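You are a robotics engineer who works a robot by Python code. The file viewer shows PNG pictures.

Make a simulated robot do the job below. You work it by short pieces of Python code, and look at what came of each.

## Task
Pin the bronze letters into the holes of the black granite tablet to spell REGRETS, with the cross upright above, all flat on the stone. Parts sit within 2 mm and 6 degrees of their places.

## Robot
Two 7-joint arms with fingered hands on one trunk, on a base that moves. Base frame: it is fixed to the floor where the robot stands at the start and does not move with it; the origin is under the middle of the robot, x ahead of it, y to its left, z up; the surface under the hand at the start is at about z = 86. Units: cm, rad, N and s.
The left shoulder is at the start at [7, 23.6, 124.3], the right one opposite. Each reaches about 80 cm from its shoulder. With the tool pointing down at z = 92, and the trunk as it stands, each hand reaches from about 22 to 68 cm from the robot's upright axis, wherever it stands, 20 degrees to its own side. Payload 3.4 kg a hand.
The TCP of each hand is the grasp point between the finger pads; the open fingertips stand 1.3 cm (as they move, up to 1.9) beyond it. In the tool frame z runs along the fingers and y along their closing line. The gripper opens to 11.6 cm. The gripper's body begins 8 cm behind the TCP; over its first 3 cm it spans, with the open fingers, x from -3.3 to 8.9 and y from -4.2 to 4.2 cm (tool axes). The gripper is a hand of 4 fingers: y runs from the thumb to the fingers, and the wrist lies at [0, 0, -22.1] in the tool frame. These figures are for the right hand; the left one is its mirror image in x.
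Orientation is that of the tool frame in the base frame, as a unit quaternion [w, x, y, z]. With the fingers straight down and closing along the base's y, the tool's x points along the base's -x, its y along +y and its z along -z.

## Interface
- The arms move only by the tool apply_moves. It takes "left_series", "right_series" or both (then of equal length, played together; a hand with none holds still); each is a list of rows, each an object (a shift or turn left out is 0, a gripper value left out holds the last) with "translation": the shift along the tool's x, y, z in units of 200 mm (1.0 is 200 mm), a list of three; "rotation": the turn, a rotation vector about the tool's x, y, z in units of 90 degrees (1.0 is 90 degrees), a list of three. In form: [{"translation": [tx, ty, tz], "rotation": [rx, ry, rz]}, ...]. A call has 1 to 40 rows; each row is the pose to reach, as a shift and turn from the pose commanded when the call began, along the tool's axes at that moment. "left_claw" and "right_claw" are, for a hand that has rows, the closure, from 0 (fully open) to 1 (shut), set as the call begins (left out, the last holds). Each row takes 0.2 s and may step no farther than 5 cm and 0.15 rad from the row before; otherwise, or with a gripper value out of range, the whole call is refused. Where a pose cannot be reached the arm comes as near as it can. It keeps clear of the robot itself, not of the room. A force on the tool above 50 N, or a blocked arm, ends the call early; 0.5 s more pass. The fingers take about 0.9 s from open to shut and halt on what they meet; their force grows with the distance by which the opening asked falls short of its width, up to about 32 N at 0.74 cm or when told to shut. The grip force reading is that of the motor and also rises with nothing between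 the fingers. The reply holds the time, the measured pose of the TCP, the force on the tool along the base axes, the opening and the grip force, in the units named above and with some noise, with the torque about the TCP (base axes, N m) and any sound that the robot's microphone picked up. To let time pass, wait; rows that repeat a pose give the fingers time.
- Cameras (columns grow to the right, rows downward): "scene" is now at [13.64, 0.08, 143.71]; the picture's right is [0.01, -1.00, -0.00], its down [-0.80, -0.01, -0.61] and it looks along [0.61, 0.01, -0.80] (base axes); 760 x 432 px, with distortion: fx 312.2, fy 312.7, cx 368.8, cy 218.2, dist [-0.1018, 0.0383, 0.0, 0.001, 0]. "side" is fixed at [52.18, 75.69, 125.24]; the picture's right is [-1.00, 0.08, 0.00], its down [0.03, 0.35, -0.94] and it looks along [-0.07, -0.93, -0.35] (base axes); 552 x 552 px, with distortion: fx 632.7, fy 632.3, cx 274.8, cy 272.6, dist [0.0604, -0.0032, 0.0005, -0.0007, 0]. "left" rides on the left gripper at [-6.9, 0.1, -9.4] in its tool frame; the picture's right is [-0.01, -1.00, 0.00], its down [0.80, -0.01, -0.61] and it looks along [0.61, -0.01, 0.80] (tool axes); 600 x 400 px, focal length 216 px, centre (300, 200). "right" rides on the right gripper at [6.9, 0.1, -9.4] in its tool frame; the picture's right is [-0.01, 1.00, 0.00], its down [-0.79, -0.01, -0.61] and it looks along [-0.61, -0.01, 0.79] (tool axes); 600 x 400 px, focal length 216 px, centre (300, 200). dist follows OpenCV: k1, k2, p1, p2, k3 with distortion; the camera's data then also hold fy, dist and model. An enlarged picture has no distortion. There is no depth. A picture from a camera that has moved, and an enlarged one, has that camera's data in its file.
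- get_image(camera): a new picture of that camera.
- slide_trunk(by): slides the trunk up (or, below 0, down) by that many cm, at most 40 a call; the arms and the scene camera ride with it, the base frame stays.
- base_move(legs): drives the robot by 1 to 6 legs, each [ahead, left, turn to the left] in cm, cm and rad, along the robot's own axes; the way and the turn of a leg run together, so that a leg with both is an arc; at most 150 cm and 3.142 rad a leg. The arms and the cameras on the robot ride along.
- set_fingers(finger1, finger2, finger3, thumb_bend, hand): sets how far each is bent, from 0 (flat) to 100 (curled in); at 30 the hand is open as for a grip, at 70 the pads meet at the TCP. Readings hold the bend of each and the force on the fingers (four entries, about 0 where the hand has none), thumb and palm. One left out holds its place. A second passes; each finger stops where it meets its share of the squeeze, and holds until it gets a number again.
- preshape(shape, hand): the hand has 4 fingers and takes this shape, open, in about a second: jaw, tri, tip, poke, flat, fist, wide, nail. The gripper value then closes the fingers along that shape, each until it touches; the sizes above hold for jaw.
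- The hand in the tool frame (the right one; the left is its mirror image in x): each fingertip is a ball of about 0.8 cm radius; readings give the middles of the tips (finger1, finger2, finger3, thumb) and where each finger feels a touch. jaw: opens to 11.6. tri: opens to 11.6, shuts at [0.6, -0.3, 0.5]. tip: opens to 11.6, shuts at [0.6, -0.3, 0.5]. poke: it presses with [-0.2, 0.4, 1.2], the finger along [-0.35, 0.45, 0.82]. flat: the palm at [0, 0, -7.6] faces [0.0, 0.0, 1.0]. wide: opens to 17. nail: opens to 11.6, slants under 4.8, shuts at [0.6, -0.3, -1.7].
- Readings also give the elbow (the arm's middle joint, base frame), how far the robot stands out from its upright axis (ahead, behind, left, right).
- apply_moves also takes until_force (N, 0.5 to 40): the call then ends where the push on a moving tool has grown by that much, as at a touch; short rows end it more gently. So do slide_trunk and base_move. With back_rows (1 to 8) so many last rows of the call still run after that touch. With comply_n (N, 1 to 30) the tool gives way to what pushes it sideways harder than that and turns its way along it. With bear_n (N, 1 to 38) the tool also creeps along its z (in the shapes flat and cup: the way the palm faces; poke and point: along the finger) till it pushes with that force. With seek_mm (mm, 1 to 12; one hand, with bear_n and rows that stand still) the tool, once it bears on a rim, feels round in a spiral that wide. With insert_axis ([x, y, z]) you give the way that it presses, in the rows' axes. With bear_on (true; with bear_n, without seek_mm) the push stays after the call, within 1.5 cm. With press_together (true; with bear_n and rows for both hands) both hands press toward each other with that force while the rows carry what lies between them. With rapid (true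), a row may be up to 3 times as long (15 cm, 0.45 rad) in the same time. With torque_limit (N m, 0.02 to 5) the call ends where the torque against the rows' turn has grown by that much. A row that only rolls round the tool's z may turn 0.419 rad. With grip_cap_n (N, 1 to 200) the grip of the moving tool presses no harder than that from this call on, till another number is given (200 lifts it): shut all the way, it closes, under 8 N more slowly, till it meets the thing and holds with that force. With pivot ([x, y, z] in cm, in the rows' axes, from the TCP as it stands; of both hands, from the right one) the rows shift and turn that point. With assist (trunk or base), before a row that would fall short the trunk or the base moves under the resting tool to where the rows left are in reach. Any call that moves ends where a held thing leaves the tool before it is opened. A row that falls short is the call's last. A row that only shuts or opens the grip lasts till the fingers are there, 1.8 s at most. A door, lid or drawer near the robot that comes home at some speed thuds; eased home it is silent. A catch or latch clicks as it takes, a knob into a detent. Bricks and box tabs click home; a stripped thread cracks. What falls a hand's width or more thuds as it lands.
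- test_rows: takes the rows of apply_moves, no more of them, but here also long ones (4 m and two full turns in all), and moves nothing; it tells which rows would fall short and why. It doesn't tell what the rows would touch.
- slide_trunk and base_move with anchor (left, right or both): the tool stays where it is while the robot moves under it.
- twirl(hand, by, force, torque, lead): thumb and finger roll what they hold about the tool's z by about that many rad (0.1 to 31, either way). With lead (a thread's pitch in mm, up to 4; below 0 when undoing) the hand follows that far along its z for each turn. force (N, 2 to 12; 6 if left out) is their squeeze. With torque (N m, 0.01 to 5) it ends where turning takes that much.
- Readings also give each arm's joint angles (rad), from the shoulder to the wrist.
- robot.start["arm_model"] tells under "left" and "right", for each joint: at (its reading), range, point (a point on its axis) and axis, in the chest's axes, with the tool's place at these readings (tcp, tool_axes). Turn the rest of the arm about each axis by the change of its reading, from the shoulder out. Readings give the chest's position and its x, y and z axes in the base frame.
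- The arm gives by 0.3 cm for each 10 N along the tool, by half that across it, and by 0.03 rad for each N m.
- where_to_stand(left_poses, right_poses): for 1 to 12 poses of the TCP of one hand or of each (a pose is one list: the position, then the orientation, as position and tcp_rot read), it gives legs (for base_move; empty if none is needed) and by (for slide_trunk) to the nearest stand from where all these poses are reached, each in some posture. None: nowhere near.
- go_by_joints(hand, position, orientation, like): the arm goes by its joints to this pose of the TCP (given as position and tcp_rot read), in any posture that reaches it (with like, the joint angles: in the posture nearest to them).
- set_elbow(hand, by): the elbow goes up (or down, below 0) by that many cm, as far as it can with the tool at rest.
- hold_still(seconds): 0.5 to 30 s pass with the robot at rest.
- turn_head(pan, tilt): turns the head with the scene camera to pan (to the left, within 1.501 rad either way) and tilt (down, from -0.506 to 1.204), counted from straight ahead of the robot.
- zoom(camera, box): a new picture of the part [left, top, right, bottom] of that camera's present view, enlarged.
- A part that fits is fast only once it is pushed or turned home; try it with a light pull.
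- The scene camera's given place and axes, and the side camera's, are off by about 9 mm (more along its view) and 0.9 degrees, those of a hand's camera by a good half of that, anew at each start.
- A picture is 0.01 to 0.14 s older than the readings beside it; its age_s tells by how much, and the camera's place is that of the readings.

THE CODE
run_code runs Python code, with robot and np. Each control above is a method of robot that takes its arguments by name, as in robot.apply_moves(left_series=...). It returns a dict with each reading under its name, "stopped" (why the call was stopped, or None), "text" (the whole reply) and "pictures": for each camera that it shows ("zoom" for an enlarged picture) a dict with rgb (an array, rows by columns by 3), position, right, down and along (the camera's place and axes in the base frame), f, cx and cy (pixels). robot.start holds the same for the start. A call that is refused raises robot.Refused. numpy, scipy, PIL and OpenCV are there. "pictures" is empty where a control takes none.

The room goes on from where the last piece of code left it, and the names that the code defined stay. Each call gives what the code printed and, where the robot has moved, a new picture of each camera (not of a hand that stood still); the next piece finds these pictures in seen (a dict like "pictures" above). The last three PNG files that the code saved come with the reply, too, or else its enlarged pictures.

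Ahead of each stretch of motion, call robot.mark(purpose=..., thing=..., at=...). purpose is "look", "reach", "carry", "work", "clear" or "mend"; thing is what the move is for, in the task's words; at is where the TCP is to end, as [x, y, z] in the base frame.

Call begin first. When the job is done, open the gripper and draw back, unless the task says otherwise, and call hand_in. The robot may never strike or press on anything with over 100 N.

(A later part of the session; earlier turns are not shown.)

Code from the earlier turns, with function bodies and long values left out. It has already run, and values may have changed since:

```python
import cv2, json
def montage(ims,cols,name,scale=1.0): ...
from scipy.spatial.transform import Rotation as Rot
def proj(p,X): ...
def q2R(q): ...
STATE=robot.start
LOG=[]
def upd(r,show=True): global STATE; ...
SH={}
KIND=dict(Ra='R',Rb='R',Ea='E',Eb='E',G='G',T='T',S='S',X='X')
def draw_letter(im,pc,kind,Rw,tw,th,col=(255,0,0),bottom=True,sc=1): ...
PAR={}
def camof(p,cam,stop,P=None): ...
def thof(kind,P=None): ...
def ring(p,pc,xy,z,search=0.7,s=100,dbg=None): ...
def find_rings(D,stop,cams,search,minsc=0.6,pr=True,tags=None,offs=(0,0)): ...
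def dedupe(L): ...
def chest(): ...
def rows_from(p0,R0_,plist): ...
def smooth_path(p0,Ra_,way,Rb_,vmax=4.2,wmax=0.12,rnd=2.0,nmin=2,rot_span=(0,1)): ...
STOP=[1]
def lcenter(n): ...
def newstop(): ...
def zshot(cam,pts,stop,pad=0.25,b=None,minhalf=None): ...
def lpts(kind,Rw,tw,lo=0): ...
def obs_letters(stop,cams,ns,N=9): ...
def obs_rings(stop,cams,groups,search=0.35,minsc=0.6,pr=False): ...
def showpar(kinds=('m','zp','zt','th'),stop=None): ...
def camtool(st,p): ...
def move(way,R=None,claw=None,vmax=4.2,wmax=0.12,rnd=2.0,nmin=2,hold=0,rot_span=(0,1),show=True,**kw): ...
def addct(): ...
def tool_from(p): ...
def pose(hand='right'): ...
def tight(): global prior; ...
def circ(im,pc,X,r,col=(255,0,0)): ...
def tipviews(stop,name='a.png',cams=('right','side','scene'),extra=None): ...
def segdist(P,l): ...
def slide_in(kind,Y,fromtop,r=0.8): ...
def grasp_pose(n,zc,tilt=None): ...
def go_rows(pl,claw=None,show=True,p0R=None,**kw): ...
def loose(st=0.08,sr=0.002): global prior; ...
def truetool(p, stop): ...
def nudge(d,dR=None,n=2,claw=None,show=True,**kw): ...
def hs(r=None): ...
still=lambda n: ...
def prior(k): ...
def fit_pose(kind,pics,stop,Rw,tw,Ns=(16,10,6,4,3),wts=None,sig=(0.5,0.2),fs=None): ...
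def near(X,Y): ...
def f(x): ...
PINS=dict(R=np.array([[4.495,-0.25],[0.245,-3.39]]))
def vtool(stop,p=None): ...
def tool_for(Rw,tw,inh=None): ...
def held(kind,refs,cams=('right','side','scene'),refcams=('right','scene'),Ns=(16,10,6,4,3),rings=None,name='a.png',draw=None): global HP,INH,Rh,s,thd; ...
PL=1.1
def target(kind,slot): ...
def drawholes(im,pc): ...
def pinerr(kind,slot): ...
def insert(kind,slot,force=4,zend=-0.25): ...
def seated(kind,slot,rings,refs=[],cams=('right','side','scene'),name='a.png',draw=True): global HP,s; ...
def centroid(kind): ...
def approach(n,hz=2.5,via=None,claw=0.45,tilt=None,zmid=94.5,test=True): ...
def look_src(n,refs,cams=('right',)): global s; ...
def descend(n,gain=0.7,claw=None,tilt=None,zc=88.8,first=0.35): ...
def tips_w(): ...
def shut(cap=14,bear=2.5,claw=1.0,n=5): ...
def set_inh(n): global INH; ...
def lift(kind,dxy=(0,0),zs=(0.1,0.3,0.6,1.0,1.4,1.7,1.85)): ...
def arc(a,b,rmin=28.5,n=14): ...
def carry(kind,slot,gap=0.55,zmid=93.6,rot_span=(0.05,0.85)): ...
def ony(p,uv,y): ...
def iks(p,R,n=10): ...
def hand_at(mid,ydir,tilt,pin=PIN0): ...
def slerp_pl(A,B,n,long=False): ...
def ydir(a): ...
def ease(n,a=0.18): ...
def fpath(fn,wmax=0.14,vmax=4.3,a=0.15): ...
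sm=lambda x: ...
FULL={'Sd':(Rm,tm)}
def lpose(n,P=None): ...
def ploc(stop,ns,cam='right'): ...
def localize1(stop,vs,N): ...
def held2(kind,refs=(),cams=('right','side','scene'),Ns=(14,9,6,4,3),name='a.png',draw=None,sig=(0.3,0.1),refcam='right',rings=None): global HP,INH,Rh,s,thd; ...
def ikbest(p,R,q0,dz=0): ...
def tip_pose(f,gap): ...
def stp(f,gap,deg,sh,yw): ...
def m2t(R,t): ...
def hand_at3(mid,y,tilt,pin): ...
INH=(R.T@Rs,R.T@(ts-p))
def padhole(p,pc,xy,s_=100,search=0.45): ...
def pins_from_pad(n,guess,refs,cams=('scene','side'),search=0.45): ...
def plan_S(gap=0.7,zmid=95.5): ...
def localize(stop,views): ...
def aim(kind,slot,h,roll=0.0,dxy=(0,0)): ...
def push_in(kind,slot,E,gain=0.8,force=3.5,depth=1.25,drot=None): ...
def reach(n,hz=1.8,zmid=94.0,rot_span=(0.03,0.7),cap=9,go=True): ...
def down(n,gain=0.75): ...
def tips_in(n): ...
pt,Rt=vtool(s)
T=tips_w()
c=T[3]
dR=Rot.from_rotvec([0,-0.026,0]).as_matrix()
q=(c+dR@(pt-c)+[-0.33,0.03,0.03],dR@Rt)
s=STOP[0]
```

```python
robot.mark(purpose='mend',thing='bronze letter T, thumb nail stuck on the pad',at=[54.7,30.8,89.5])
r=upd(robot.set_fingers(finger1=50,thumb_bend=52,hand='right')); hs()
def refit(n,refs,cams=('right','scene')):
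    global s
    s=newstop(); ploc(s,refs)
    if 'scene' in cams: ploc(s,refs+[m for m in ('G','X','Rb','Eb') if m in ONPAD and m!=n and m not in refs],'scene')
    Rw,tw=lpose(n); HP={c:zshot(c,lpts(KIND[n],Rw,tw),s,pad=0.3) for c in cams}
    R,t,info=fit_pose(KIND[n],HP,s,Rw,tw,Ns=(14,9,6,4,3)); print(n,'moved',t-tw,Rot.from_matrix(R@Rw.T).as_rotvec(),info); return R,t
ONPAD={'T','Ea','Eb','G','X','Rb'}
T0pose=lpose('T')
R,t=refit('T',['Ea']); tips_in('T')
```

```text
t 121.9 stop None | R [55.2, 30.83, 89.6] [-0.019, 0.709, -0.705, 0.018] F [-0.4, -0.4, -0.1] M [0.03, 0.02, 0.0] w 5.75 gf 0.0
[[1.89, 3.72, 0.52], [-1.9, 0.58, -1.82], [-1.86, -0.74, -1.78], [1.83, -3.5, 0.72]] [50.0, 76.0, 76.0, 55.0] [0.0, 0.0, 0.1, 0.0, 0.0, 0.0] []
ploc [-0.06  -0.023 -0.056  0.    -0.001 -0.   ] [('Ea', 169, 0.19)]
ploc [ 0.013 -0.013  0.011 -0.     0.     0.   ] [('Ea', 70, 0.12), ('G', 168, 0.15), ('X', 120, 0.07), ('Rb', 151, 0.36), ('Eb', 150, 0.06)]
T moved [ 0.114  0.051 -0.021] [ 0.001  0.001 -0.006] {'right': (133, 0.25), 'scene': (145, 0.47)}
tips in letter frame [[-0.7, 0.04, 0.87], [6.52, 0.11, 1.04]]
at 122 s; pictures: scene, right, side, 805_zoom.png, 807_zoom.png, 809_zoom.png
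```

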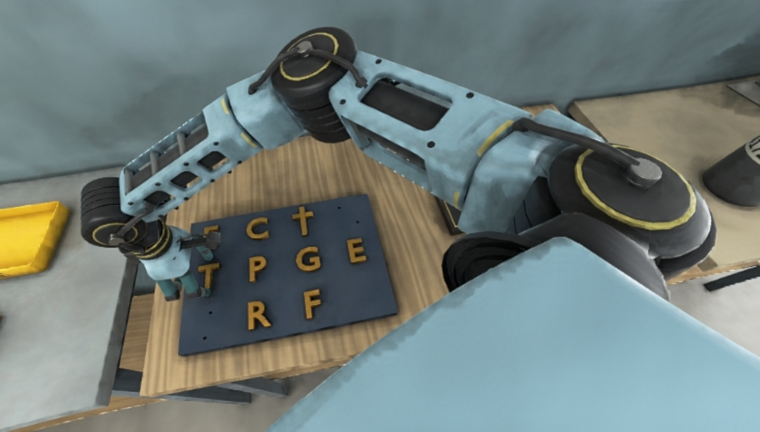

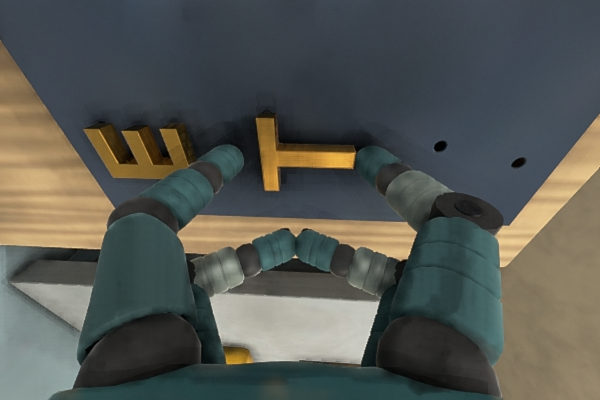

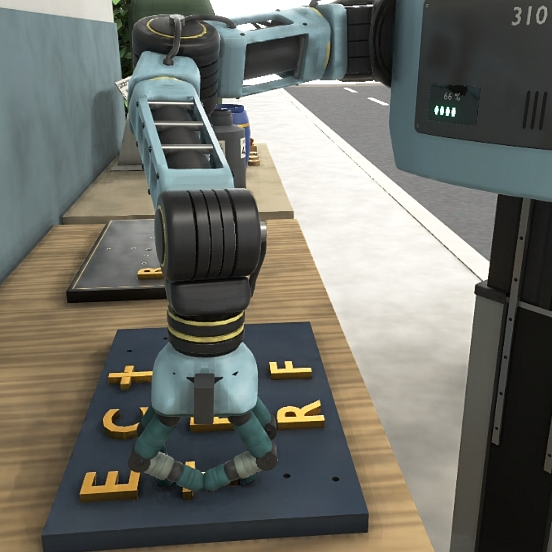

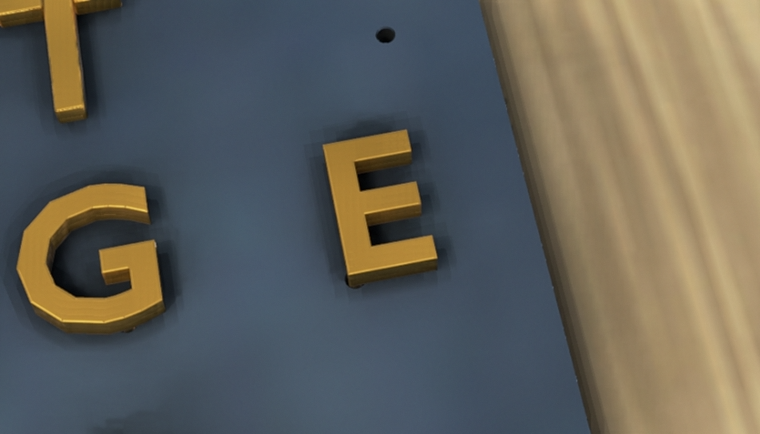

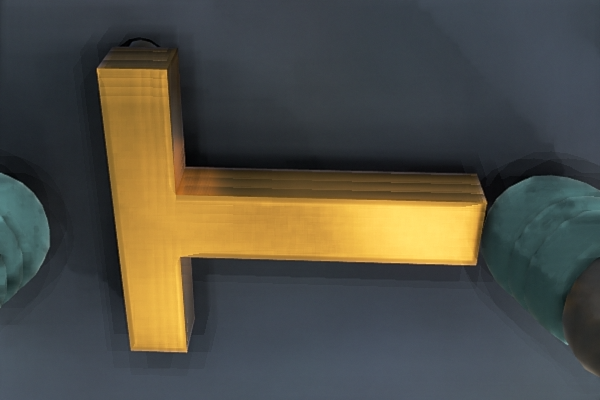

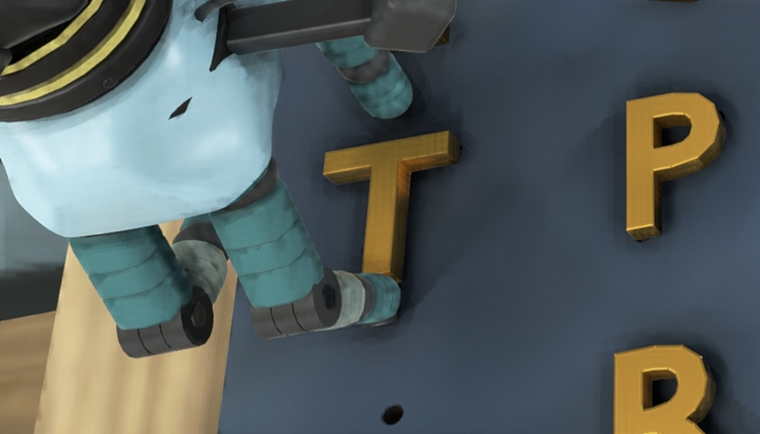

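```python
PAR['L','T']=np.r_[t[:2],Rot.from_matrix(R).as_rotvec()[2]]
pt,Rt=vtool(s); T=tips_w(); c=T[0]
dR=Rot.from_rotvec([0,0.006,0]).as_matrix()
q=(c+dR@(pt-c)+[-0.36,-0.02,0.05],dR@Rt)
robot.mark(purpose='reach',thing='bronze letter T',at=[float(x) for x in q[0]])
r=go_rows([q],p0R=(pt,Rt)); hs()
r=upd(robot.set_fingers(finger1=68,thumb_bend=70,hand='right')); hs()
R,t=refit('T',['Ea'],cams=('right',)); FULL['T']=(R,t); tips_in('T'); tipviews(s,cams=('right','scene'))
```

```text
t 122.5 stop None | R [54.87, 30.82, 89.58] [-0.015, 0.709, -0.704, 0.016] F [-0.4, 0.4, 0.2] M [0.01, 0.02, -0.02] w 5.65 gf 0.1
[[1.89, 3.72, 0.52], [-1.9, 0.58, -1.82], [-1.86, -0.74, -1.78], [1.8, -3.32, 0.49]] [50.0, 76.0, 76.0, 52.0] [0.1, 0.0, 0.0, 0.0, 0.1, 0.0] []
t 123.8 stop None | R [54.89, 30.8, 89.61] [-0.014, 0.709, -0.705, 0.015] F [0.5, 0.4, 1.3] M [-0.02, 0.01, 0.02] w 4.44 gf 4.5
[[1.85, 3.55, 0.62], [-1.9, 0.58, -1.82], [-1.86, -0.74, -1.78], [1.84, -2.5, 0.74]] [51.0, 76.0, 76.0, 62.0] [4.1, 0.0, 0.1, 0.1, 4.6, 0.1] ['right_touch: [[1.83, 2.85, 0.76], -, -, [1.82, -1.85, 0.9]]']
ploc [-0.121 -0.062 -0.049  0.001 -0.001  0.001] [('Ea', 181, 0.22)]
T moved [-0.229  0.005 -0.077] [0.008 0.002 0.005] {'right': (122, 0.27)}
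tips in letter frame [[-0.72, -0.08, 0.97], [5.33, -0.05, 1.11]]
at 124 s; pictures: scene, right, side, a.png
```

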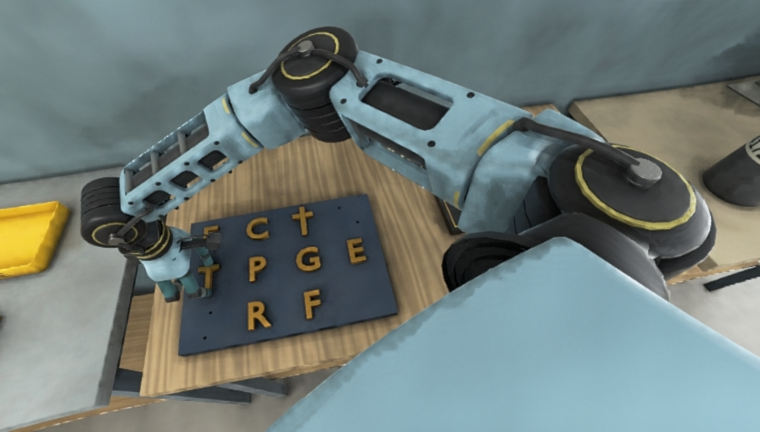

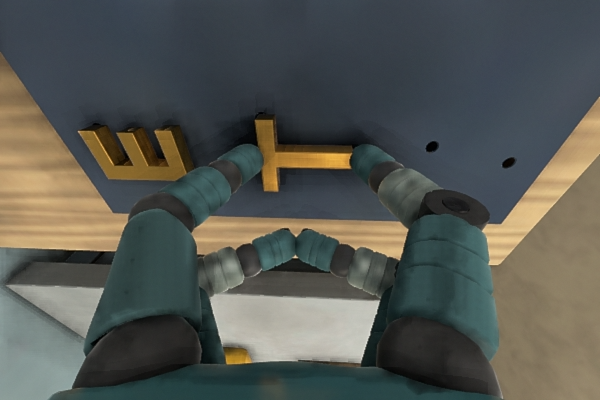

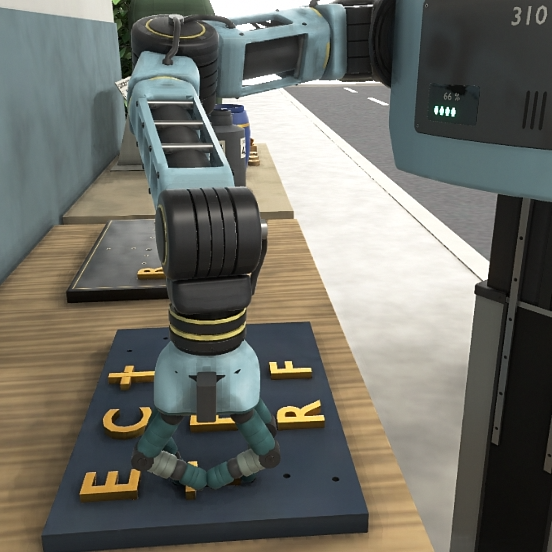

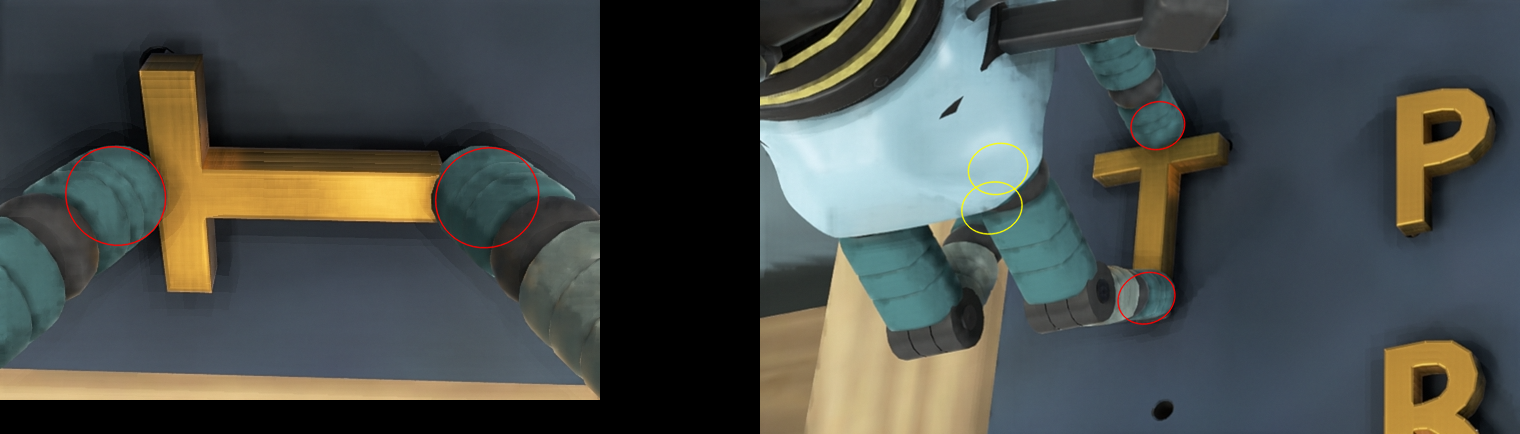

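```python
def seat(rot=0.0,bear=7,n=4):
    pt,Rt=vtool(s); T=tips_w(); c=(T[0]+T[3])/2
    dR=Rot.from_rotvec(-Rt[:,0]*rot).as_matrix()     # rot>0 lowers the thumb
    q=(c+dR@(pt-c),dR@Rt); print('thumb dz',(dR@(T[3]-c)-(T[3]-c)).round(3))
    r=go_rows([q]*n,p0R=(pt,Rt),bear_n=bear); hs(); return r
del FULL['T']; PAR['L','T']=np.r_[t[:2]+[0,-0.03],Rot.from_matrix(R).as_rotvec()[2]]
r=seat(0.02)
s=newstop(); nv=ploc(s,['Ea','T']); tips_in('T')
```

```text
thumb dz [ 0.001 -0.    -0.061]
t 124.7 stop None | R [54.87, 30.71, 89.59] [-0.008, 0.71, -0.704, 0.009] F [1.9, -0.2, 6.7] M [-0.16, 0.08, 0.07] w 4.39 gf 6.8
[[1.88, 3.37, 0.58], [-1.9, 0.58, -1.82], [-1.86, -0.74, -1.78], [1.84, -2.5, 0.74]] [52.0, 76.0, 76.0, 62.0] [7.5, 0.1, 0.1, 0.0, 5.8, 0.0] ['right_touch: [[1.81, 3.23, 1.02], -, -, [1.82, -1.89, 0.66]]']
ploc [-0.053 -0.021  0.034  0.    -0.     0.001] [('Ea', 177, 0.19), ('T', 112, 0.46)]
tips in letter frame [[-0.56, -0.06, 0.91], [5.32, 0.0, 0.89]]
at 125 s; pictures: scene, side, 831_zoom.png, 832_zoom.png
```

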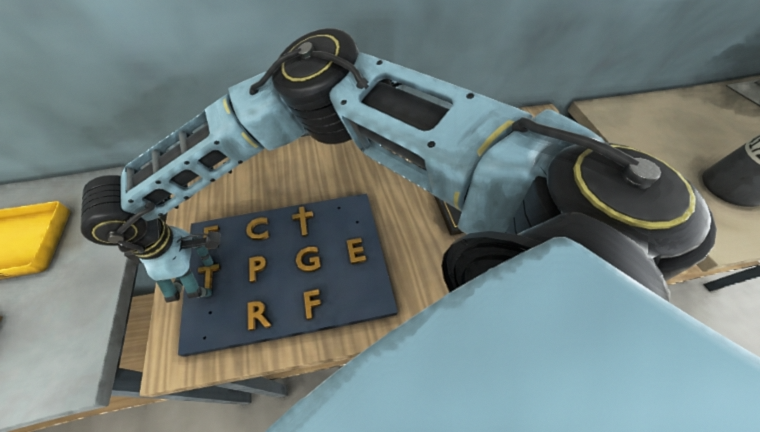

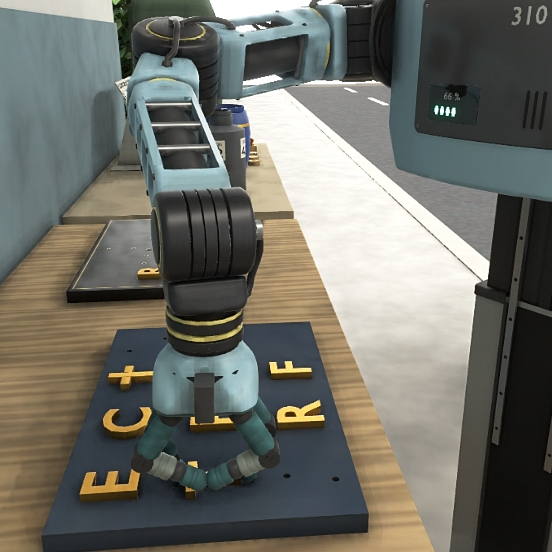

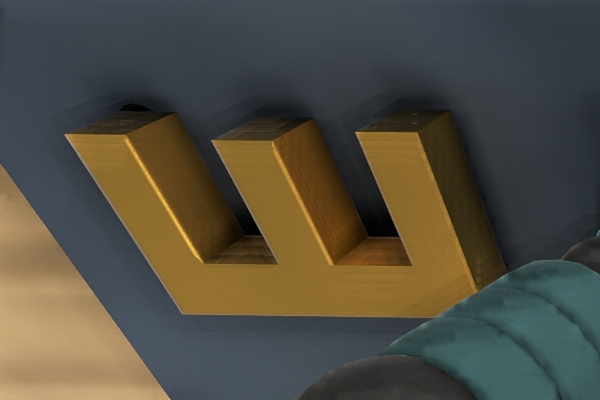

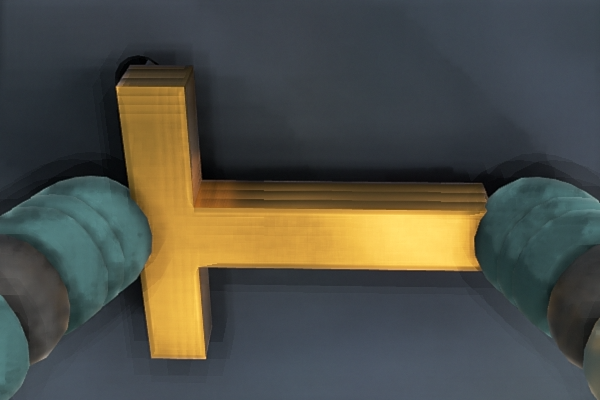

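```python
PINS['T']=np.array([[4.5,-1.76],[0.25,0.2]]); PINS['E']=np.array([[4.5,-2.55],[0.245,-0.25]])
def set_inh2(n):
    global INH
    p,R=vtool(s); Rw,tw=lpose(n); INH=(R.T@Rw,R.T@(tw-p))
set_inh2('T')
print(' tips',[(INH[0].T@(np.array(STATE['right_fingertips'][i])-INH[1])).round(2).tolist() for i in(0,3)])
r=lift('T',zs=(0.2,0.7,1.5,2.1))
nv=held2('T',refs=['Ea'],cams=('right','scene','side'),Ns=(12,9,6,4,3))
```

```text
tips [[-0.56, -0.06, 0.91], [5.32, 0.0, 0.89]]
t 126.3 stop stopped in row 4 (right hand): the held thing left the tool; the commanded pose is now the measured one | R [54.88, 30.73, 91.45] [-0.009, 0.71, -0.704, 0.009] F [0.2, -0.1, -0.3] M [-0.01, -0.02, 0.0] w 3.14 gf 0.0
[[1.86, 2.66, 0.63], [-1.9, 0.58, -1.82], [-1.86, -0.74, -1.78], [1.83, -1.89, 0.63]] [57.0, 76.0, 76.0, 65.0] [0.0, 0.0, 0.0, 0.0, 0.1, 0.1] []
ploc [-0.013  0.054  0.022 -0.001  0.     0.   ] [('Ea', 189, 0.16)]
letter [52.271 28.663 90.253] rv [-0.046  0.347  0.084] {'right': (26, 0.05), 'scene': (0, None), 'side': (1, 0.46)} 
 slip in hand [-0.053 -0.039  0.684] [-0.349  0.042 -0.082] tool [54.967 30.707 91.403]
 tips in letter frame [[-0.08, 0.14, 0.46], [4.15, -0.21, 2.11]]
at 126 s; pictures: scene, right, side, a.png
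```

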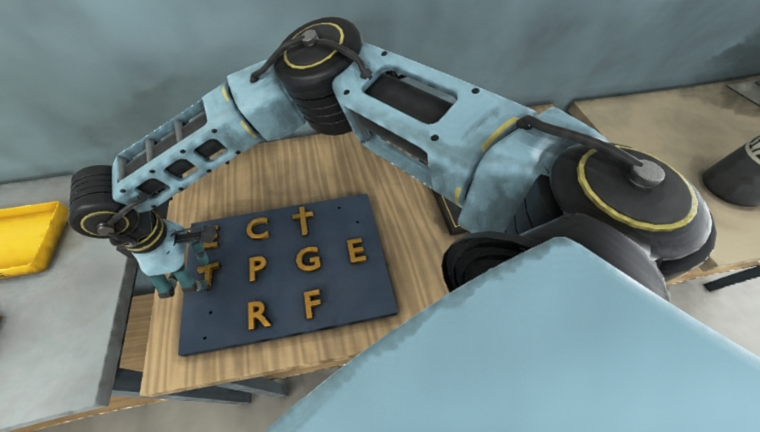

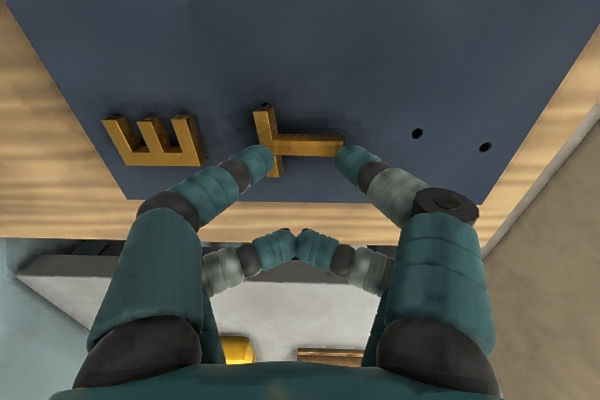

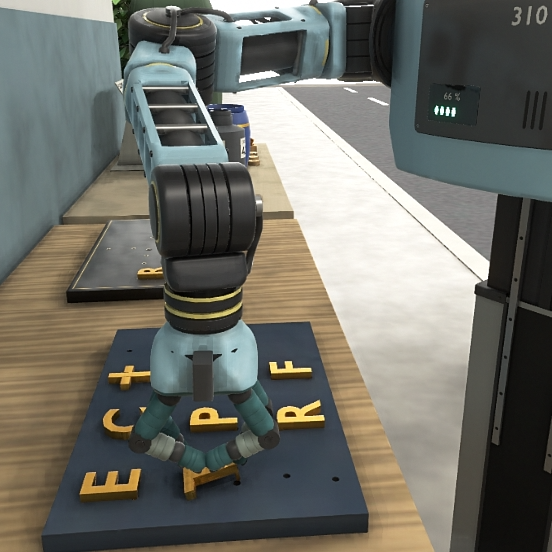

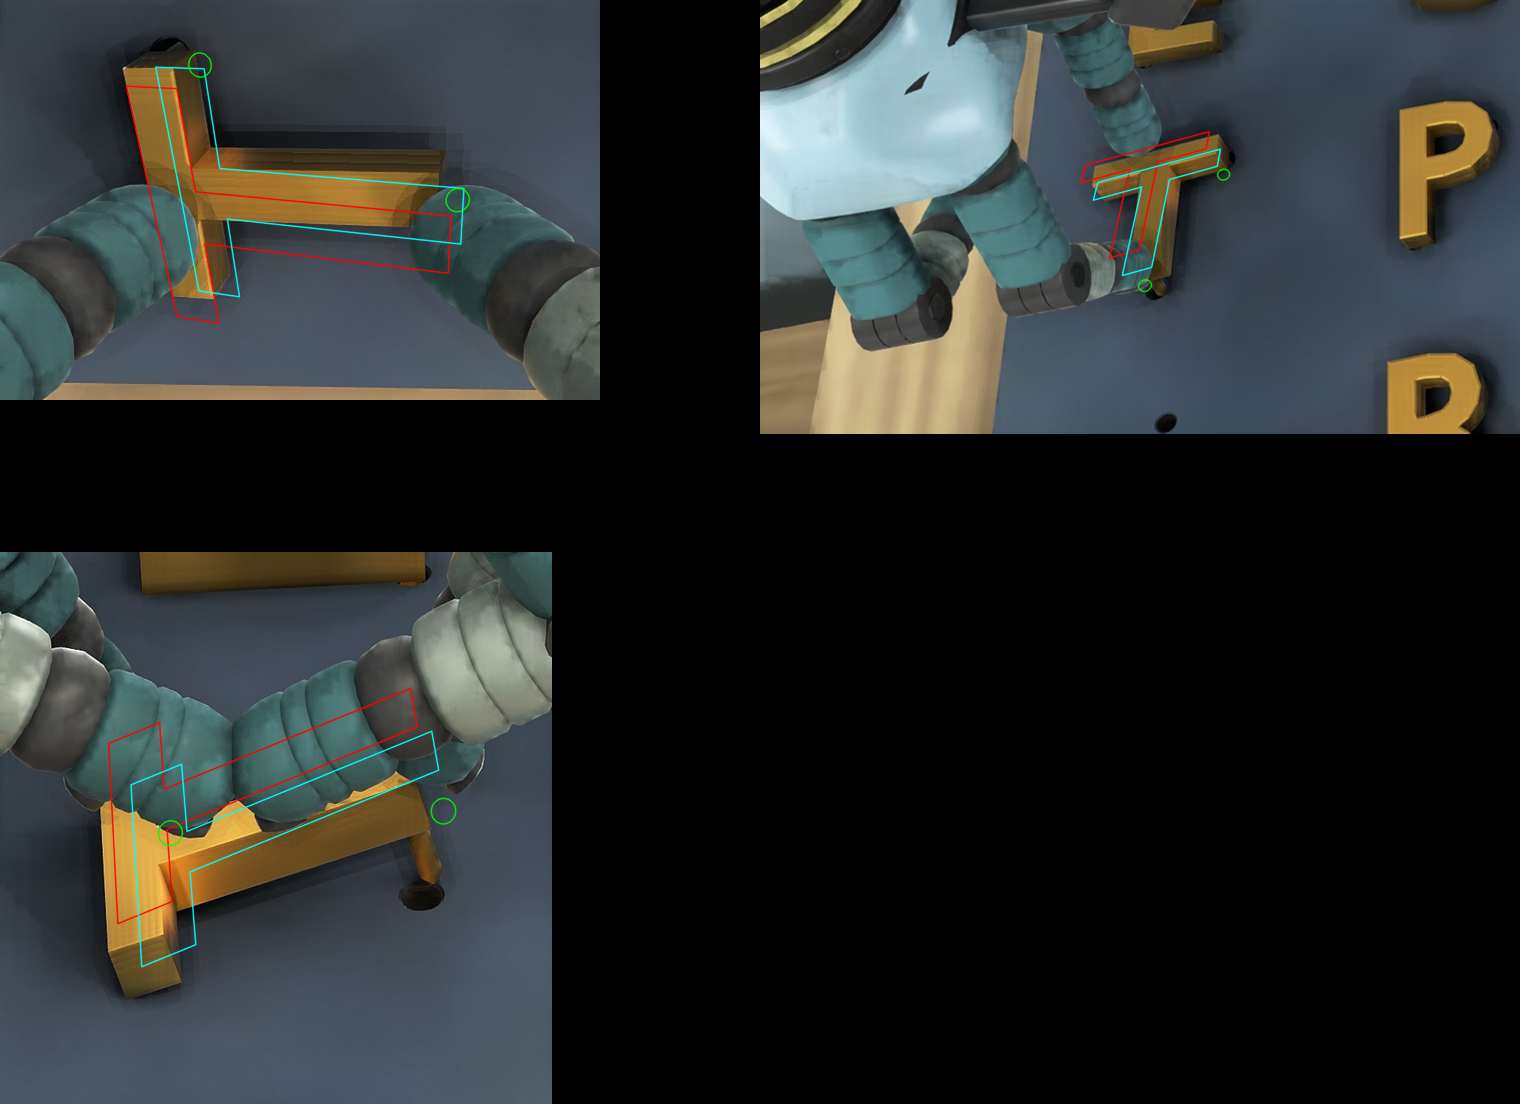

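```python
s=newstop(); ploc(s,['Ea']); ploc(s,['Ea','G','X','Rb','Eb'],'scene')
Rw,tw=lpose('T'); piv=Rw@np.array([4.75,0,0])+tw
R0=Rot.from_rotvec([0,0.245,0]).as_matrix()@Rw; t0=piv+[0.15,0,0]-R0@np.array([4.75,0,0])
HP={c:zshot(c,lpts('T',R0,t0,lo=-1.3),s,pad=0.3) for c in ('right','scene','side')}
R,t,info=fit_pose('T',HP,s,R0,t0,Ns=(24,16,10,6,4,3)); print(t,Rot.from_matrix(R).as_rotvec(),info)
FULL['T']=(R,t)
print('corner heights',((np.c_[SH['T'][0],0*SH['T'][0][:,0]]@R.T+t)[:,2]-88).round(2),'pin tips',[(R@np.r_[p,-PL]+t).round(2) for p in PINS['T']]); tips_in('T')
ims=[]
for c in HP:
    pc=camof(HP[c],c,s); im=draw_letter(np.array(HP[c]['rgb']).astype(np.uint8).copy(),pc,'T',R,t,thof('T'))
    for pn in PINS['T']: circ(im,pc,R@np.r_[pn,-PL+0.18]+t,0.18,(0,255,0))
    ims.append(im)
montage(ims,2,'a.png')
for r in LOG:
    if r['time'] in (18.2,47.9,49.5,50.8,72.4,73.2,74.3,74.8,82.4,83.7,84.3,106.2,115.8,117.9):
        Rr=q2R(r['right_tcp_rot']); T=np.array(r['right_fingertips'])@Rr.T+r['right_position']
        print(r['time'],'tilt',np.degrees(np.arcsin(-Rr[2,0])).round(1),T[:,2].round(2),r['right_finger forces'],r['right_touch'])
```

```text
ploc [-0.013  0.054  0.022 -0.001  0.     0.   ] [('Ea', 189, 0.17)]
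ploc [ 0.012 -0.015  0.001 -0.     0.     0.   ] [('Ea', 104, 0.2), ('G', 167, 0.11), ('X', 120, 0.06), ('Rb', 151, 0.28), ('Eb', 150, 0.08)]
[52.395 28.537 89.131] [-0.01   0.242  0.096] {'right': (128, 0.33), 'scene': (126, 0.53), 'side': (74, 0.53)}
corner heights [ 0.19  0.19  1.13  1.13  0.19  0.19 -0.01 -0.01] pin tips [array([56.65, 27.18, 86.98]), array([52.35, 28.74, 88.  ])]
tips in letter frame [[-0.41, 0.29, 1.52], [3.97, -0.08, 2.73]]
18.2 tilt 2.9 [88.81 88.95 89.01 88.84] [1.5, 0.0, 0.0, 0.0, 0.0, 0.0] [[2.33, 4.38, 1.3], None, None, None]
47.9 tilt 3.1 [88.83 89.03 88.99 88.94] [2.9, 0.0, 0.1, 0.0, 0.8, 0.0] [[2.31, 3.9, 1.32], None, None, [2.25, -3.98, 1.37]]
49.5 tilt 2.9 [88.85 89.05 89.05 88.92] [2.4, 0.0, 0.0, 0.0, 1.3, 0.1] [[2.21, 3.22, 0.99], None, None, [2.16, -3.16, 1.08]]
50.8 tilt 2.8 [88.93 89.08 89.06 88.9 ] [15.6, 0.0, 0.0, 0.0, 13.0, 0.1] [[1.97, 2.57, 0.61], None, None, [1.95, -2.37, 0.38]]
72.4 tilt 48.0 [86.95 91.45 91.29 87.01] [0.0, 0.0, 0.0, 0.0, 4.2, 0.0] [None, None, None, [2.28, -4.14, 1.41]]
Traceback (most recent call last):
  File "code87", line 17, in <module>
    print(r['time'],'tilt',np.degrees(np.arcsin(-Rr[2,0])).round(1),T[:,2].round(2),r['right_finger forces'],r['right_touch'])
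                                                                                                             ~^^^^^^^^^^^^^^^
KeyError: 'right_touch'
at 126 s; pictures: a.png
```

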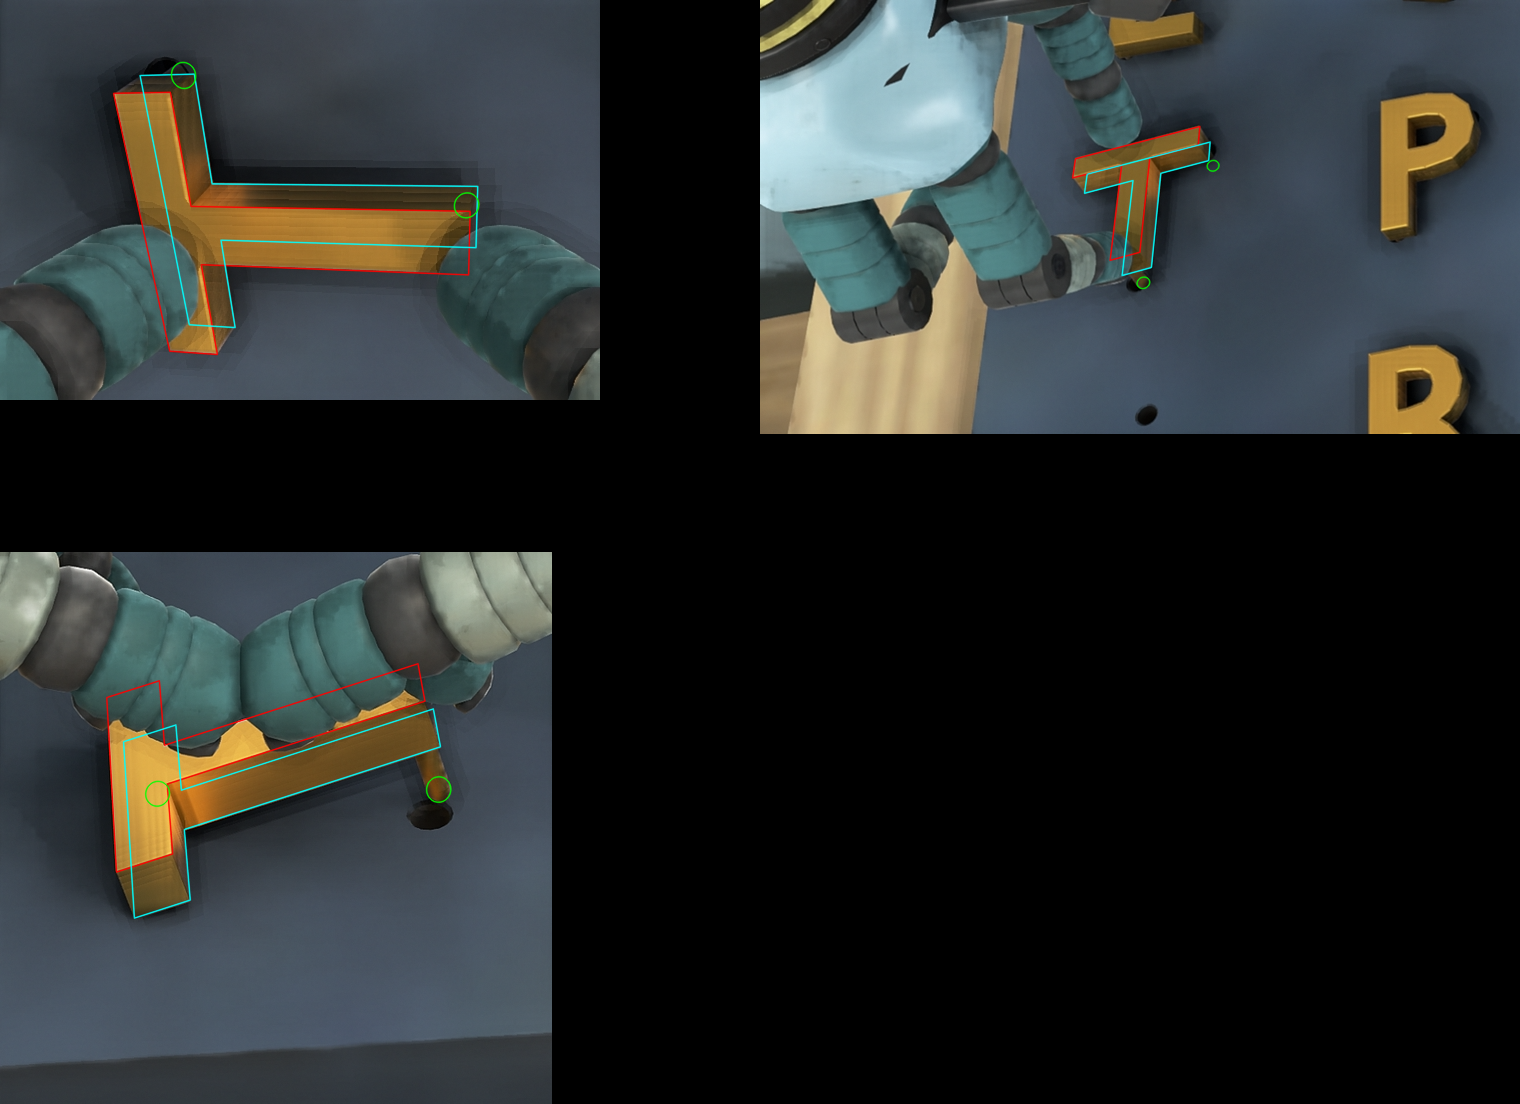

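```python
pt,Rt=vtool(s)
robot.mark(purpose='mend',thing='bronze letter T, slipped from the round fingertips; change to a nail grip',at=[float(x) for x in pt])
r=upd(robot.apply_moves(right_series=still(3),right_claw=0.63)); hs(); print(r['right_shape'])
s=newstop(); ploc(s,['Ea']); T=tips_w(); ims=[]
for i in (2,1):
    p=zshot('side',[T[i]+[1,0,1],T[i]-[1,0,1]],s,minhalf=20); pc=camof(p,'side',s); im=np.array(p['rgb']).astype(np.uint8).copy(); circ(im,pc,T[i],0.8,(255,255,0))
    for a in np.arange(-1,1.01,0.2):
        for b in np.arange(-1.4,0.01,0.2):
            u=proj(pc,T[i]+[a,0,b])[0]; cv2.circle(im,(int(u[0]),int(u[1])),1,(255,0,0) if abs(a)>0.01 else (0,255,0),-1)
    ims.append(im)
p=zshot('side',[T[2]+[2,0,3],T[1]-[2,0,3]],s); ims.append(np.array(p['rgb']).astype(np.uint8))
p=zshot('right',np.vstack([T+1,T-1]),s); ims.append(np.array(p['rgb']).astype(np.uint8))
montage(ims,2,'a.png')
```

```text
t 128.1 stop None | R [54.88, 30.73, 91.45] [-0.009, 0.71, -0.704, 0.009] F [-0.3, 0.5, -0.2] M [-0.01, 0.05, -0.01] w 4.24 gf 0.0
[[1.96, 2.7, -1.49], [-1.88, 2.64, -1.51], [-1.96, -2.7, -1.48], [1.89, -2.67, -1.53]] [59.0, 59.0, 60.0, 48.0] [0.1, 0.0, 0.1, 0.1, 0.1, 0.1] []
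nail
ploc [-0.009  0.051  0.017 -0.001  0.     0.   ] [('Ea', 190, 0.16)]
at 128 s; pictures: scene, right, side, a.png
```

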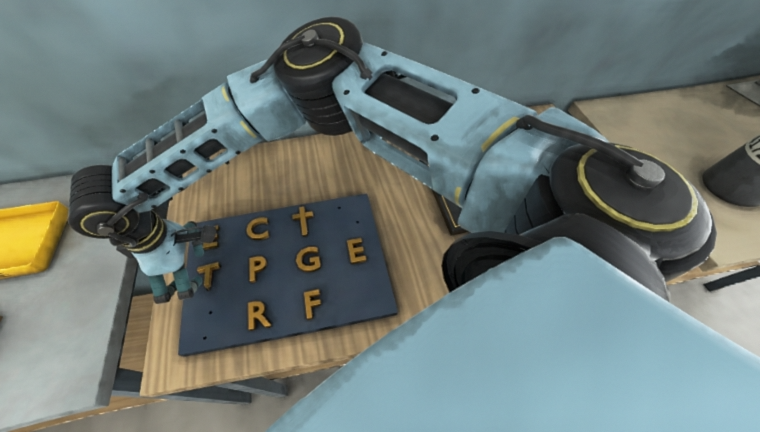

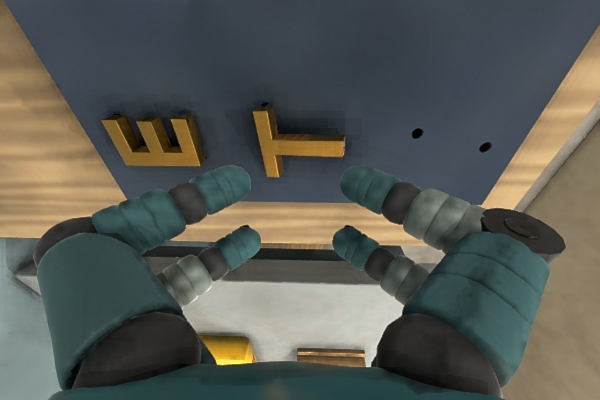

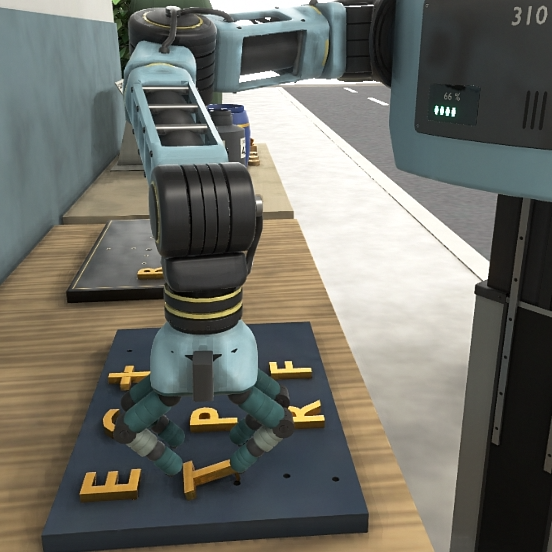

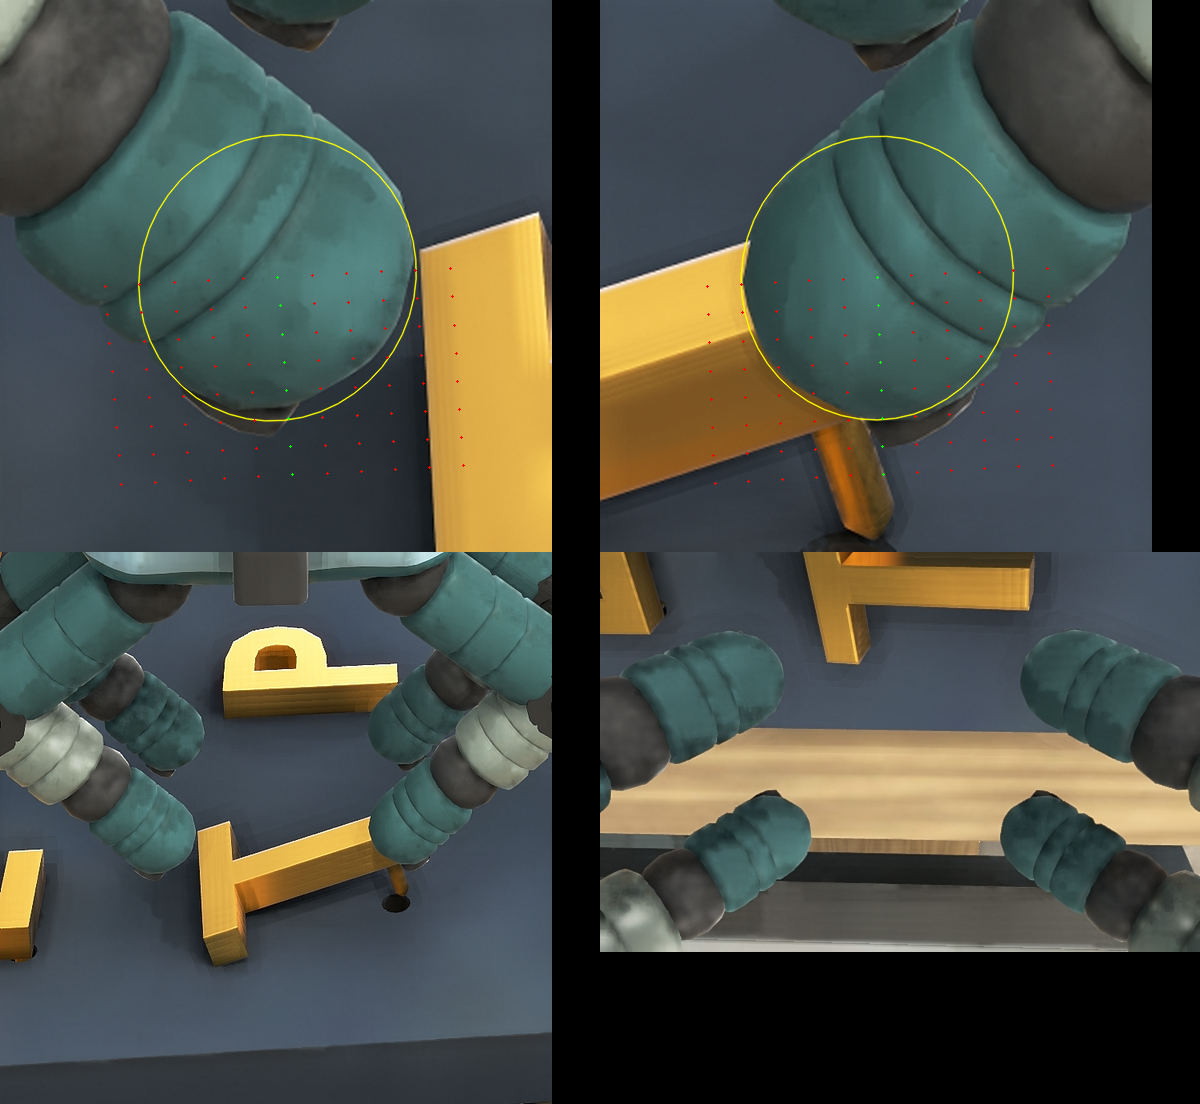

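```python
print([(j['at'],j['range']) for j in robot.start['arm_model']['right']['joints']] if 'joints' in robot.start['arm_model']['right'] else robot.start['arm_model']['right'])
print(STATE['right_joint angles'])
Rw,tw=lpose('T'); pt,Rt=vtool(s)
def stem_pose(sign=1,X=2.8,zc=89.08):
    y=Rw[:,1].copy(); y[2]=0; y/=np.linalg.norm(y); y*=sign; z=np.array([0,0,-1.]); R=np.c_[np.cross(y,z),y,z]
    m=Rw@np.array([X,0,0.58])+tw; print('mid',m); m[2]=zc
    return m-R@np.array([1.9*sign,0,-1.7]),R
for sign in (1,-1):
    pg,Rg=stem_pose(sign); pl=smooth_path(pt,Rt,[pg+[0,0,2.6]],Rg,wmax=0.14)+[(pg,Rg)]
    print(sign,pg,robot.test_rows(right_series=rows_from(pt,Rt,pl))['text'][:900])
```

```text
{'at': [-0.40177, 2.51083, 0.73566, 2.07607, -0.77144, 1.26798, 2.4925], 'range': [[-1.15192, 2.96706], [-0.40143, 2.56563], [-2.56563, 2.56563], [0.03491, 2.51327], [-2.86234, 2.86234], [-2.00713, 2.00713], [-3.00197, 3.00197]], 'point': [[6.65, -16.92, 0.03], [6.65, -23.61, 0.03], [9.23, -28.44, 6.13], [17.63, -38.18, 20.6], [25.22, -31.53, 19.73], [37.2, -15.85, 13.68], [37.23, -15.84, 8.18]], 'axis': [[0.0, -1.0, 0.0], [-0.9215, 0.0, 0.3885], [0.3137, -0.5897, 0.7442], [-0.4485, 0.5988, 0.6636], [0.5805, 0.7597, -0.2931], [-0.7953, 0.6062, -0.0041], [0.0064, 0.0017, -1.0]], 'slides': [False, False, False, False, False, False, False], 'tcp': [37.34, -15.81, -8.46], 'tool_axes': [[-1.0, 0.0021, -0.0064], [0.0021, 1.0, 0.0017], [0.0064, 0.0017, -1.0]]}
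[1.531, 0.15, -1.876, 1.34, -1.566, 1.262, 1.799]
mid [55.239 28.811 89.022]
1 [57.131 28.993 87.38 ] every row is in reach
right fingertips at the last pose, as now bent (base frame): [[54.9, 31.5, 88.9], [58.7, 31.9, 88.9], [59.2, 26.5, 88.9], [55.4, 26.2, 88.9]]
mid [55.239 28.811 89.022]
-1 [57.131 28.993 87.38 ] every row is in reach
right fingertips at the last pose, as now bent (base frame): [[59.2, 26.5, 88.9], [55.4, 26.2, 88.9], [54.9, 31.5, 88.9], [58.7, 31.9, 88.9]]
at 128 s; pictures: scene, side
```

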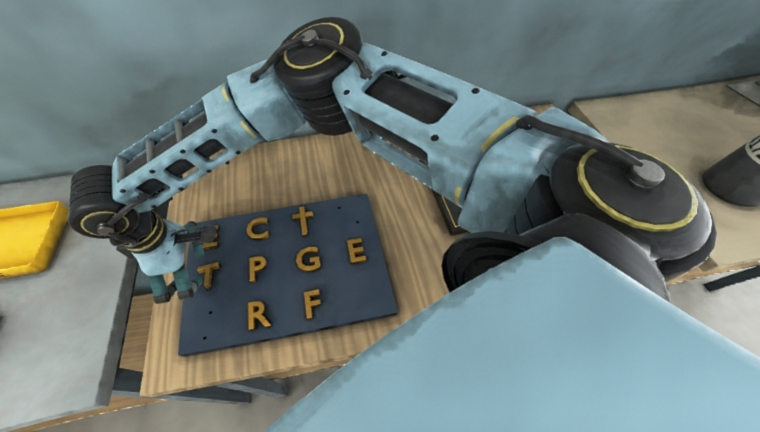

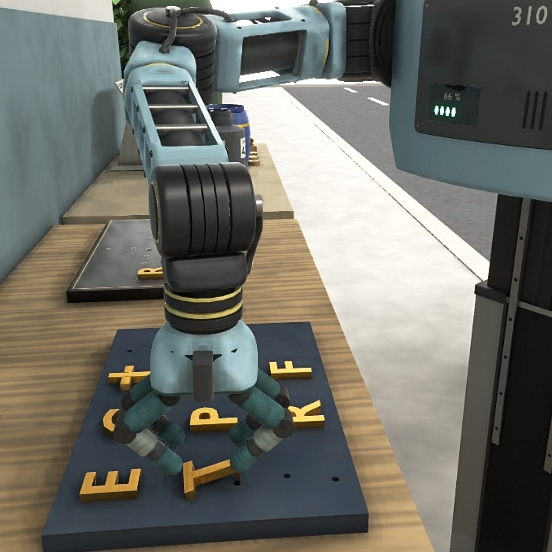

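```python
pg,Rg=stem_pose(1,X=2.72,zc=89.12); ph=pg+[0,0,2.3]
pl=smooth_path(pt,Rt,[ph+[0,0,0.8],ph],Rg,wmax=0.145,rnd=0.6,rot_span=(0,0.95))
robot.mark(purpose='mend',thing='bronze letter T, new grip across its raised stem',at=[float(x) for x in pg])
r=go_rows(pl,p0R=(pt,Rt),claw=0.80); hs(); print(len(pl),r['right_elbow'],r['right_joint angles'])
s=newstop(); nv=ploc(s,['T']); tips_in('T'); pt,Rt=vtool(s); print(pg-pt,Rot.from_matrix(Rg@Rt.T).as_rotvec()); tipviews(s)
```

```text
mid [55.162 28.804 89.041]
t 131.4 stop None | R [56.95, 29.01, 89.8] [0.002, -0.045, 0.999, 0.001] F [-0.4, 0.4, 0.2] M [0.01, -0.02, 0.01] w 2.32 gf 0.1
[[1.87, 1.86, -1.75], [-1.81, 1.94, -1.7], [-1.92, -2.03, -1.6], [1.9, -1.93, -1.83]] [67.0, 66.0, 67.0, 48.0] [0.0, 0.1, 0.1, 0.0, 0.0, 0.1] []
14 [54.18, 5.4, 131.74] [1.902, -0.082, -2.519, 1.342, -0.826, 0.805, 3.026]
ploc [-0.054 -0.043  0.009  0.001 -0.     0.   ] [('T', 94, 0.31)]
tips in letter frame [[2.22, 1.84, 3.01], [2.17, -1.95, 3.06]]
[-0.071  0.009 -2.343] [-0.005  0.002  0.002]
at 131 s; pictures: scene, right, side, a.png
```

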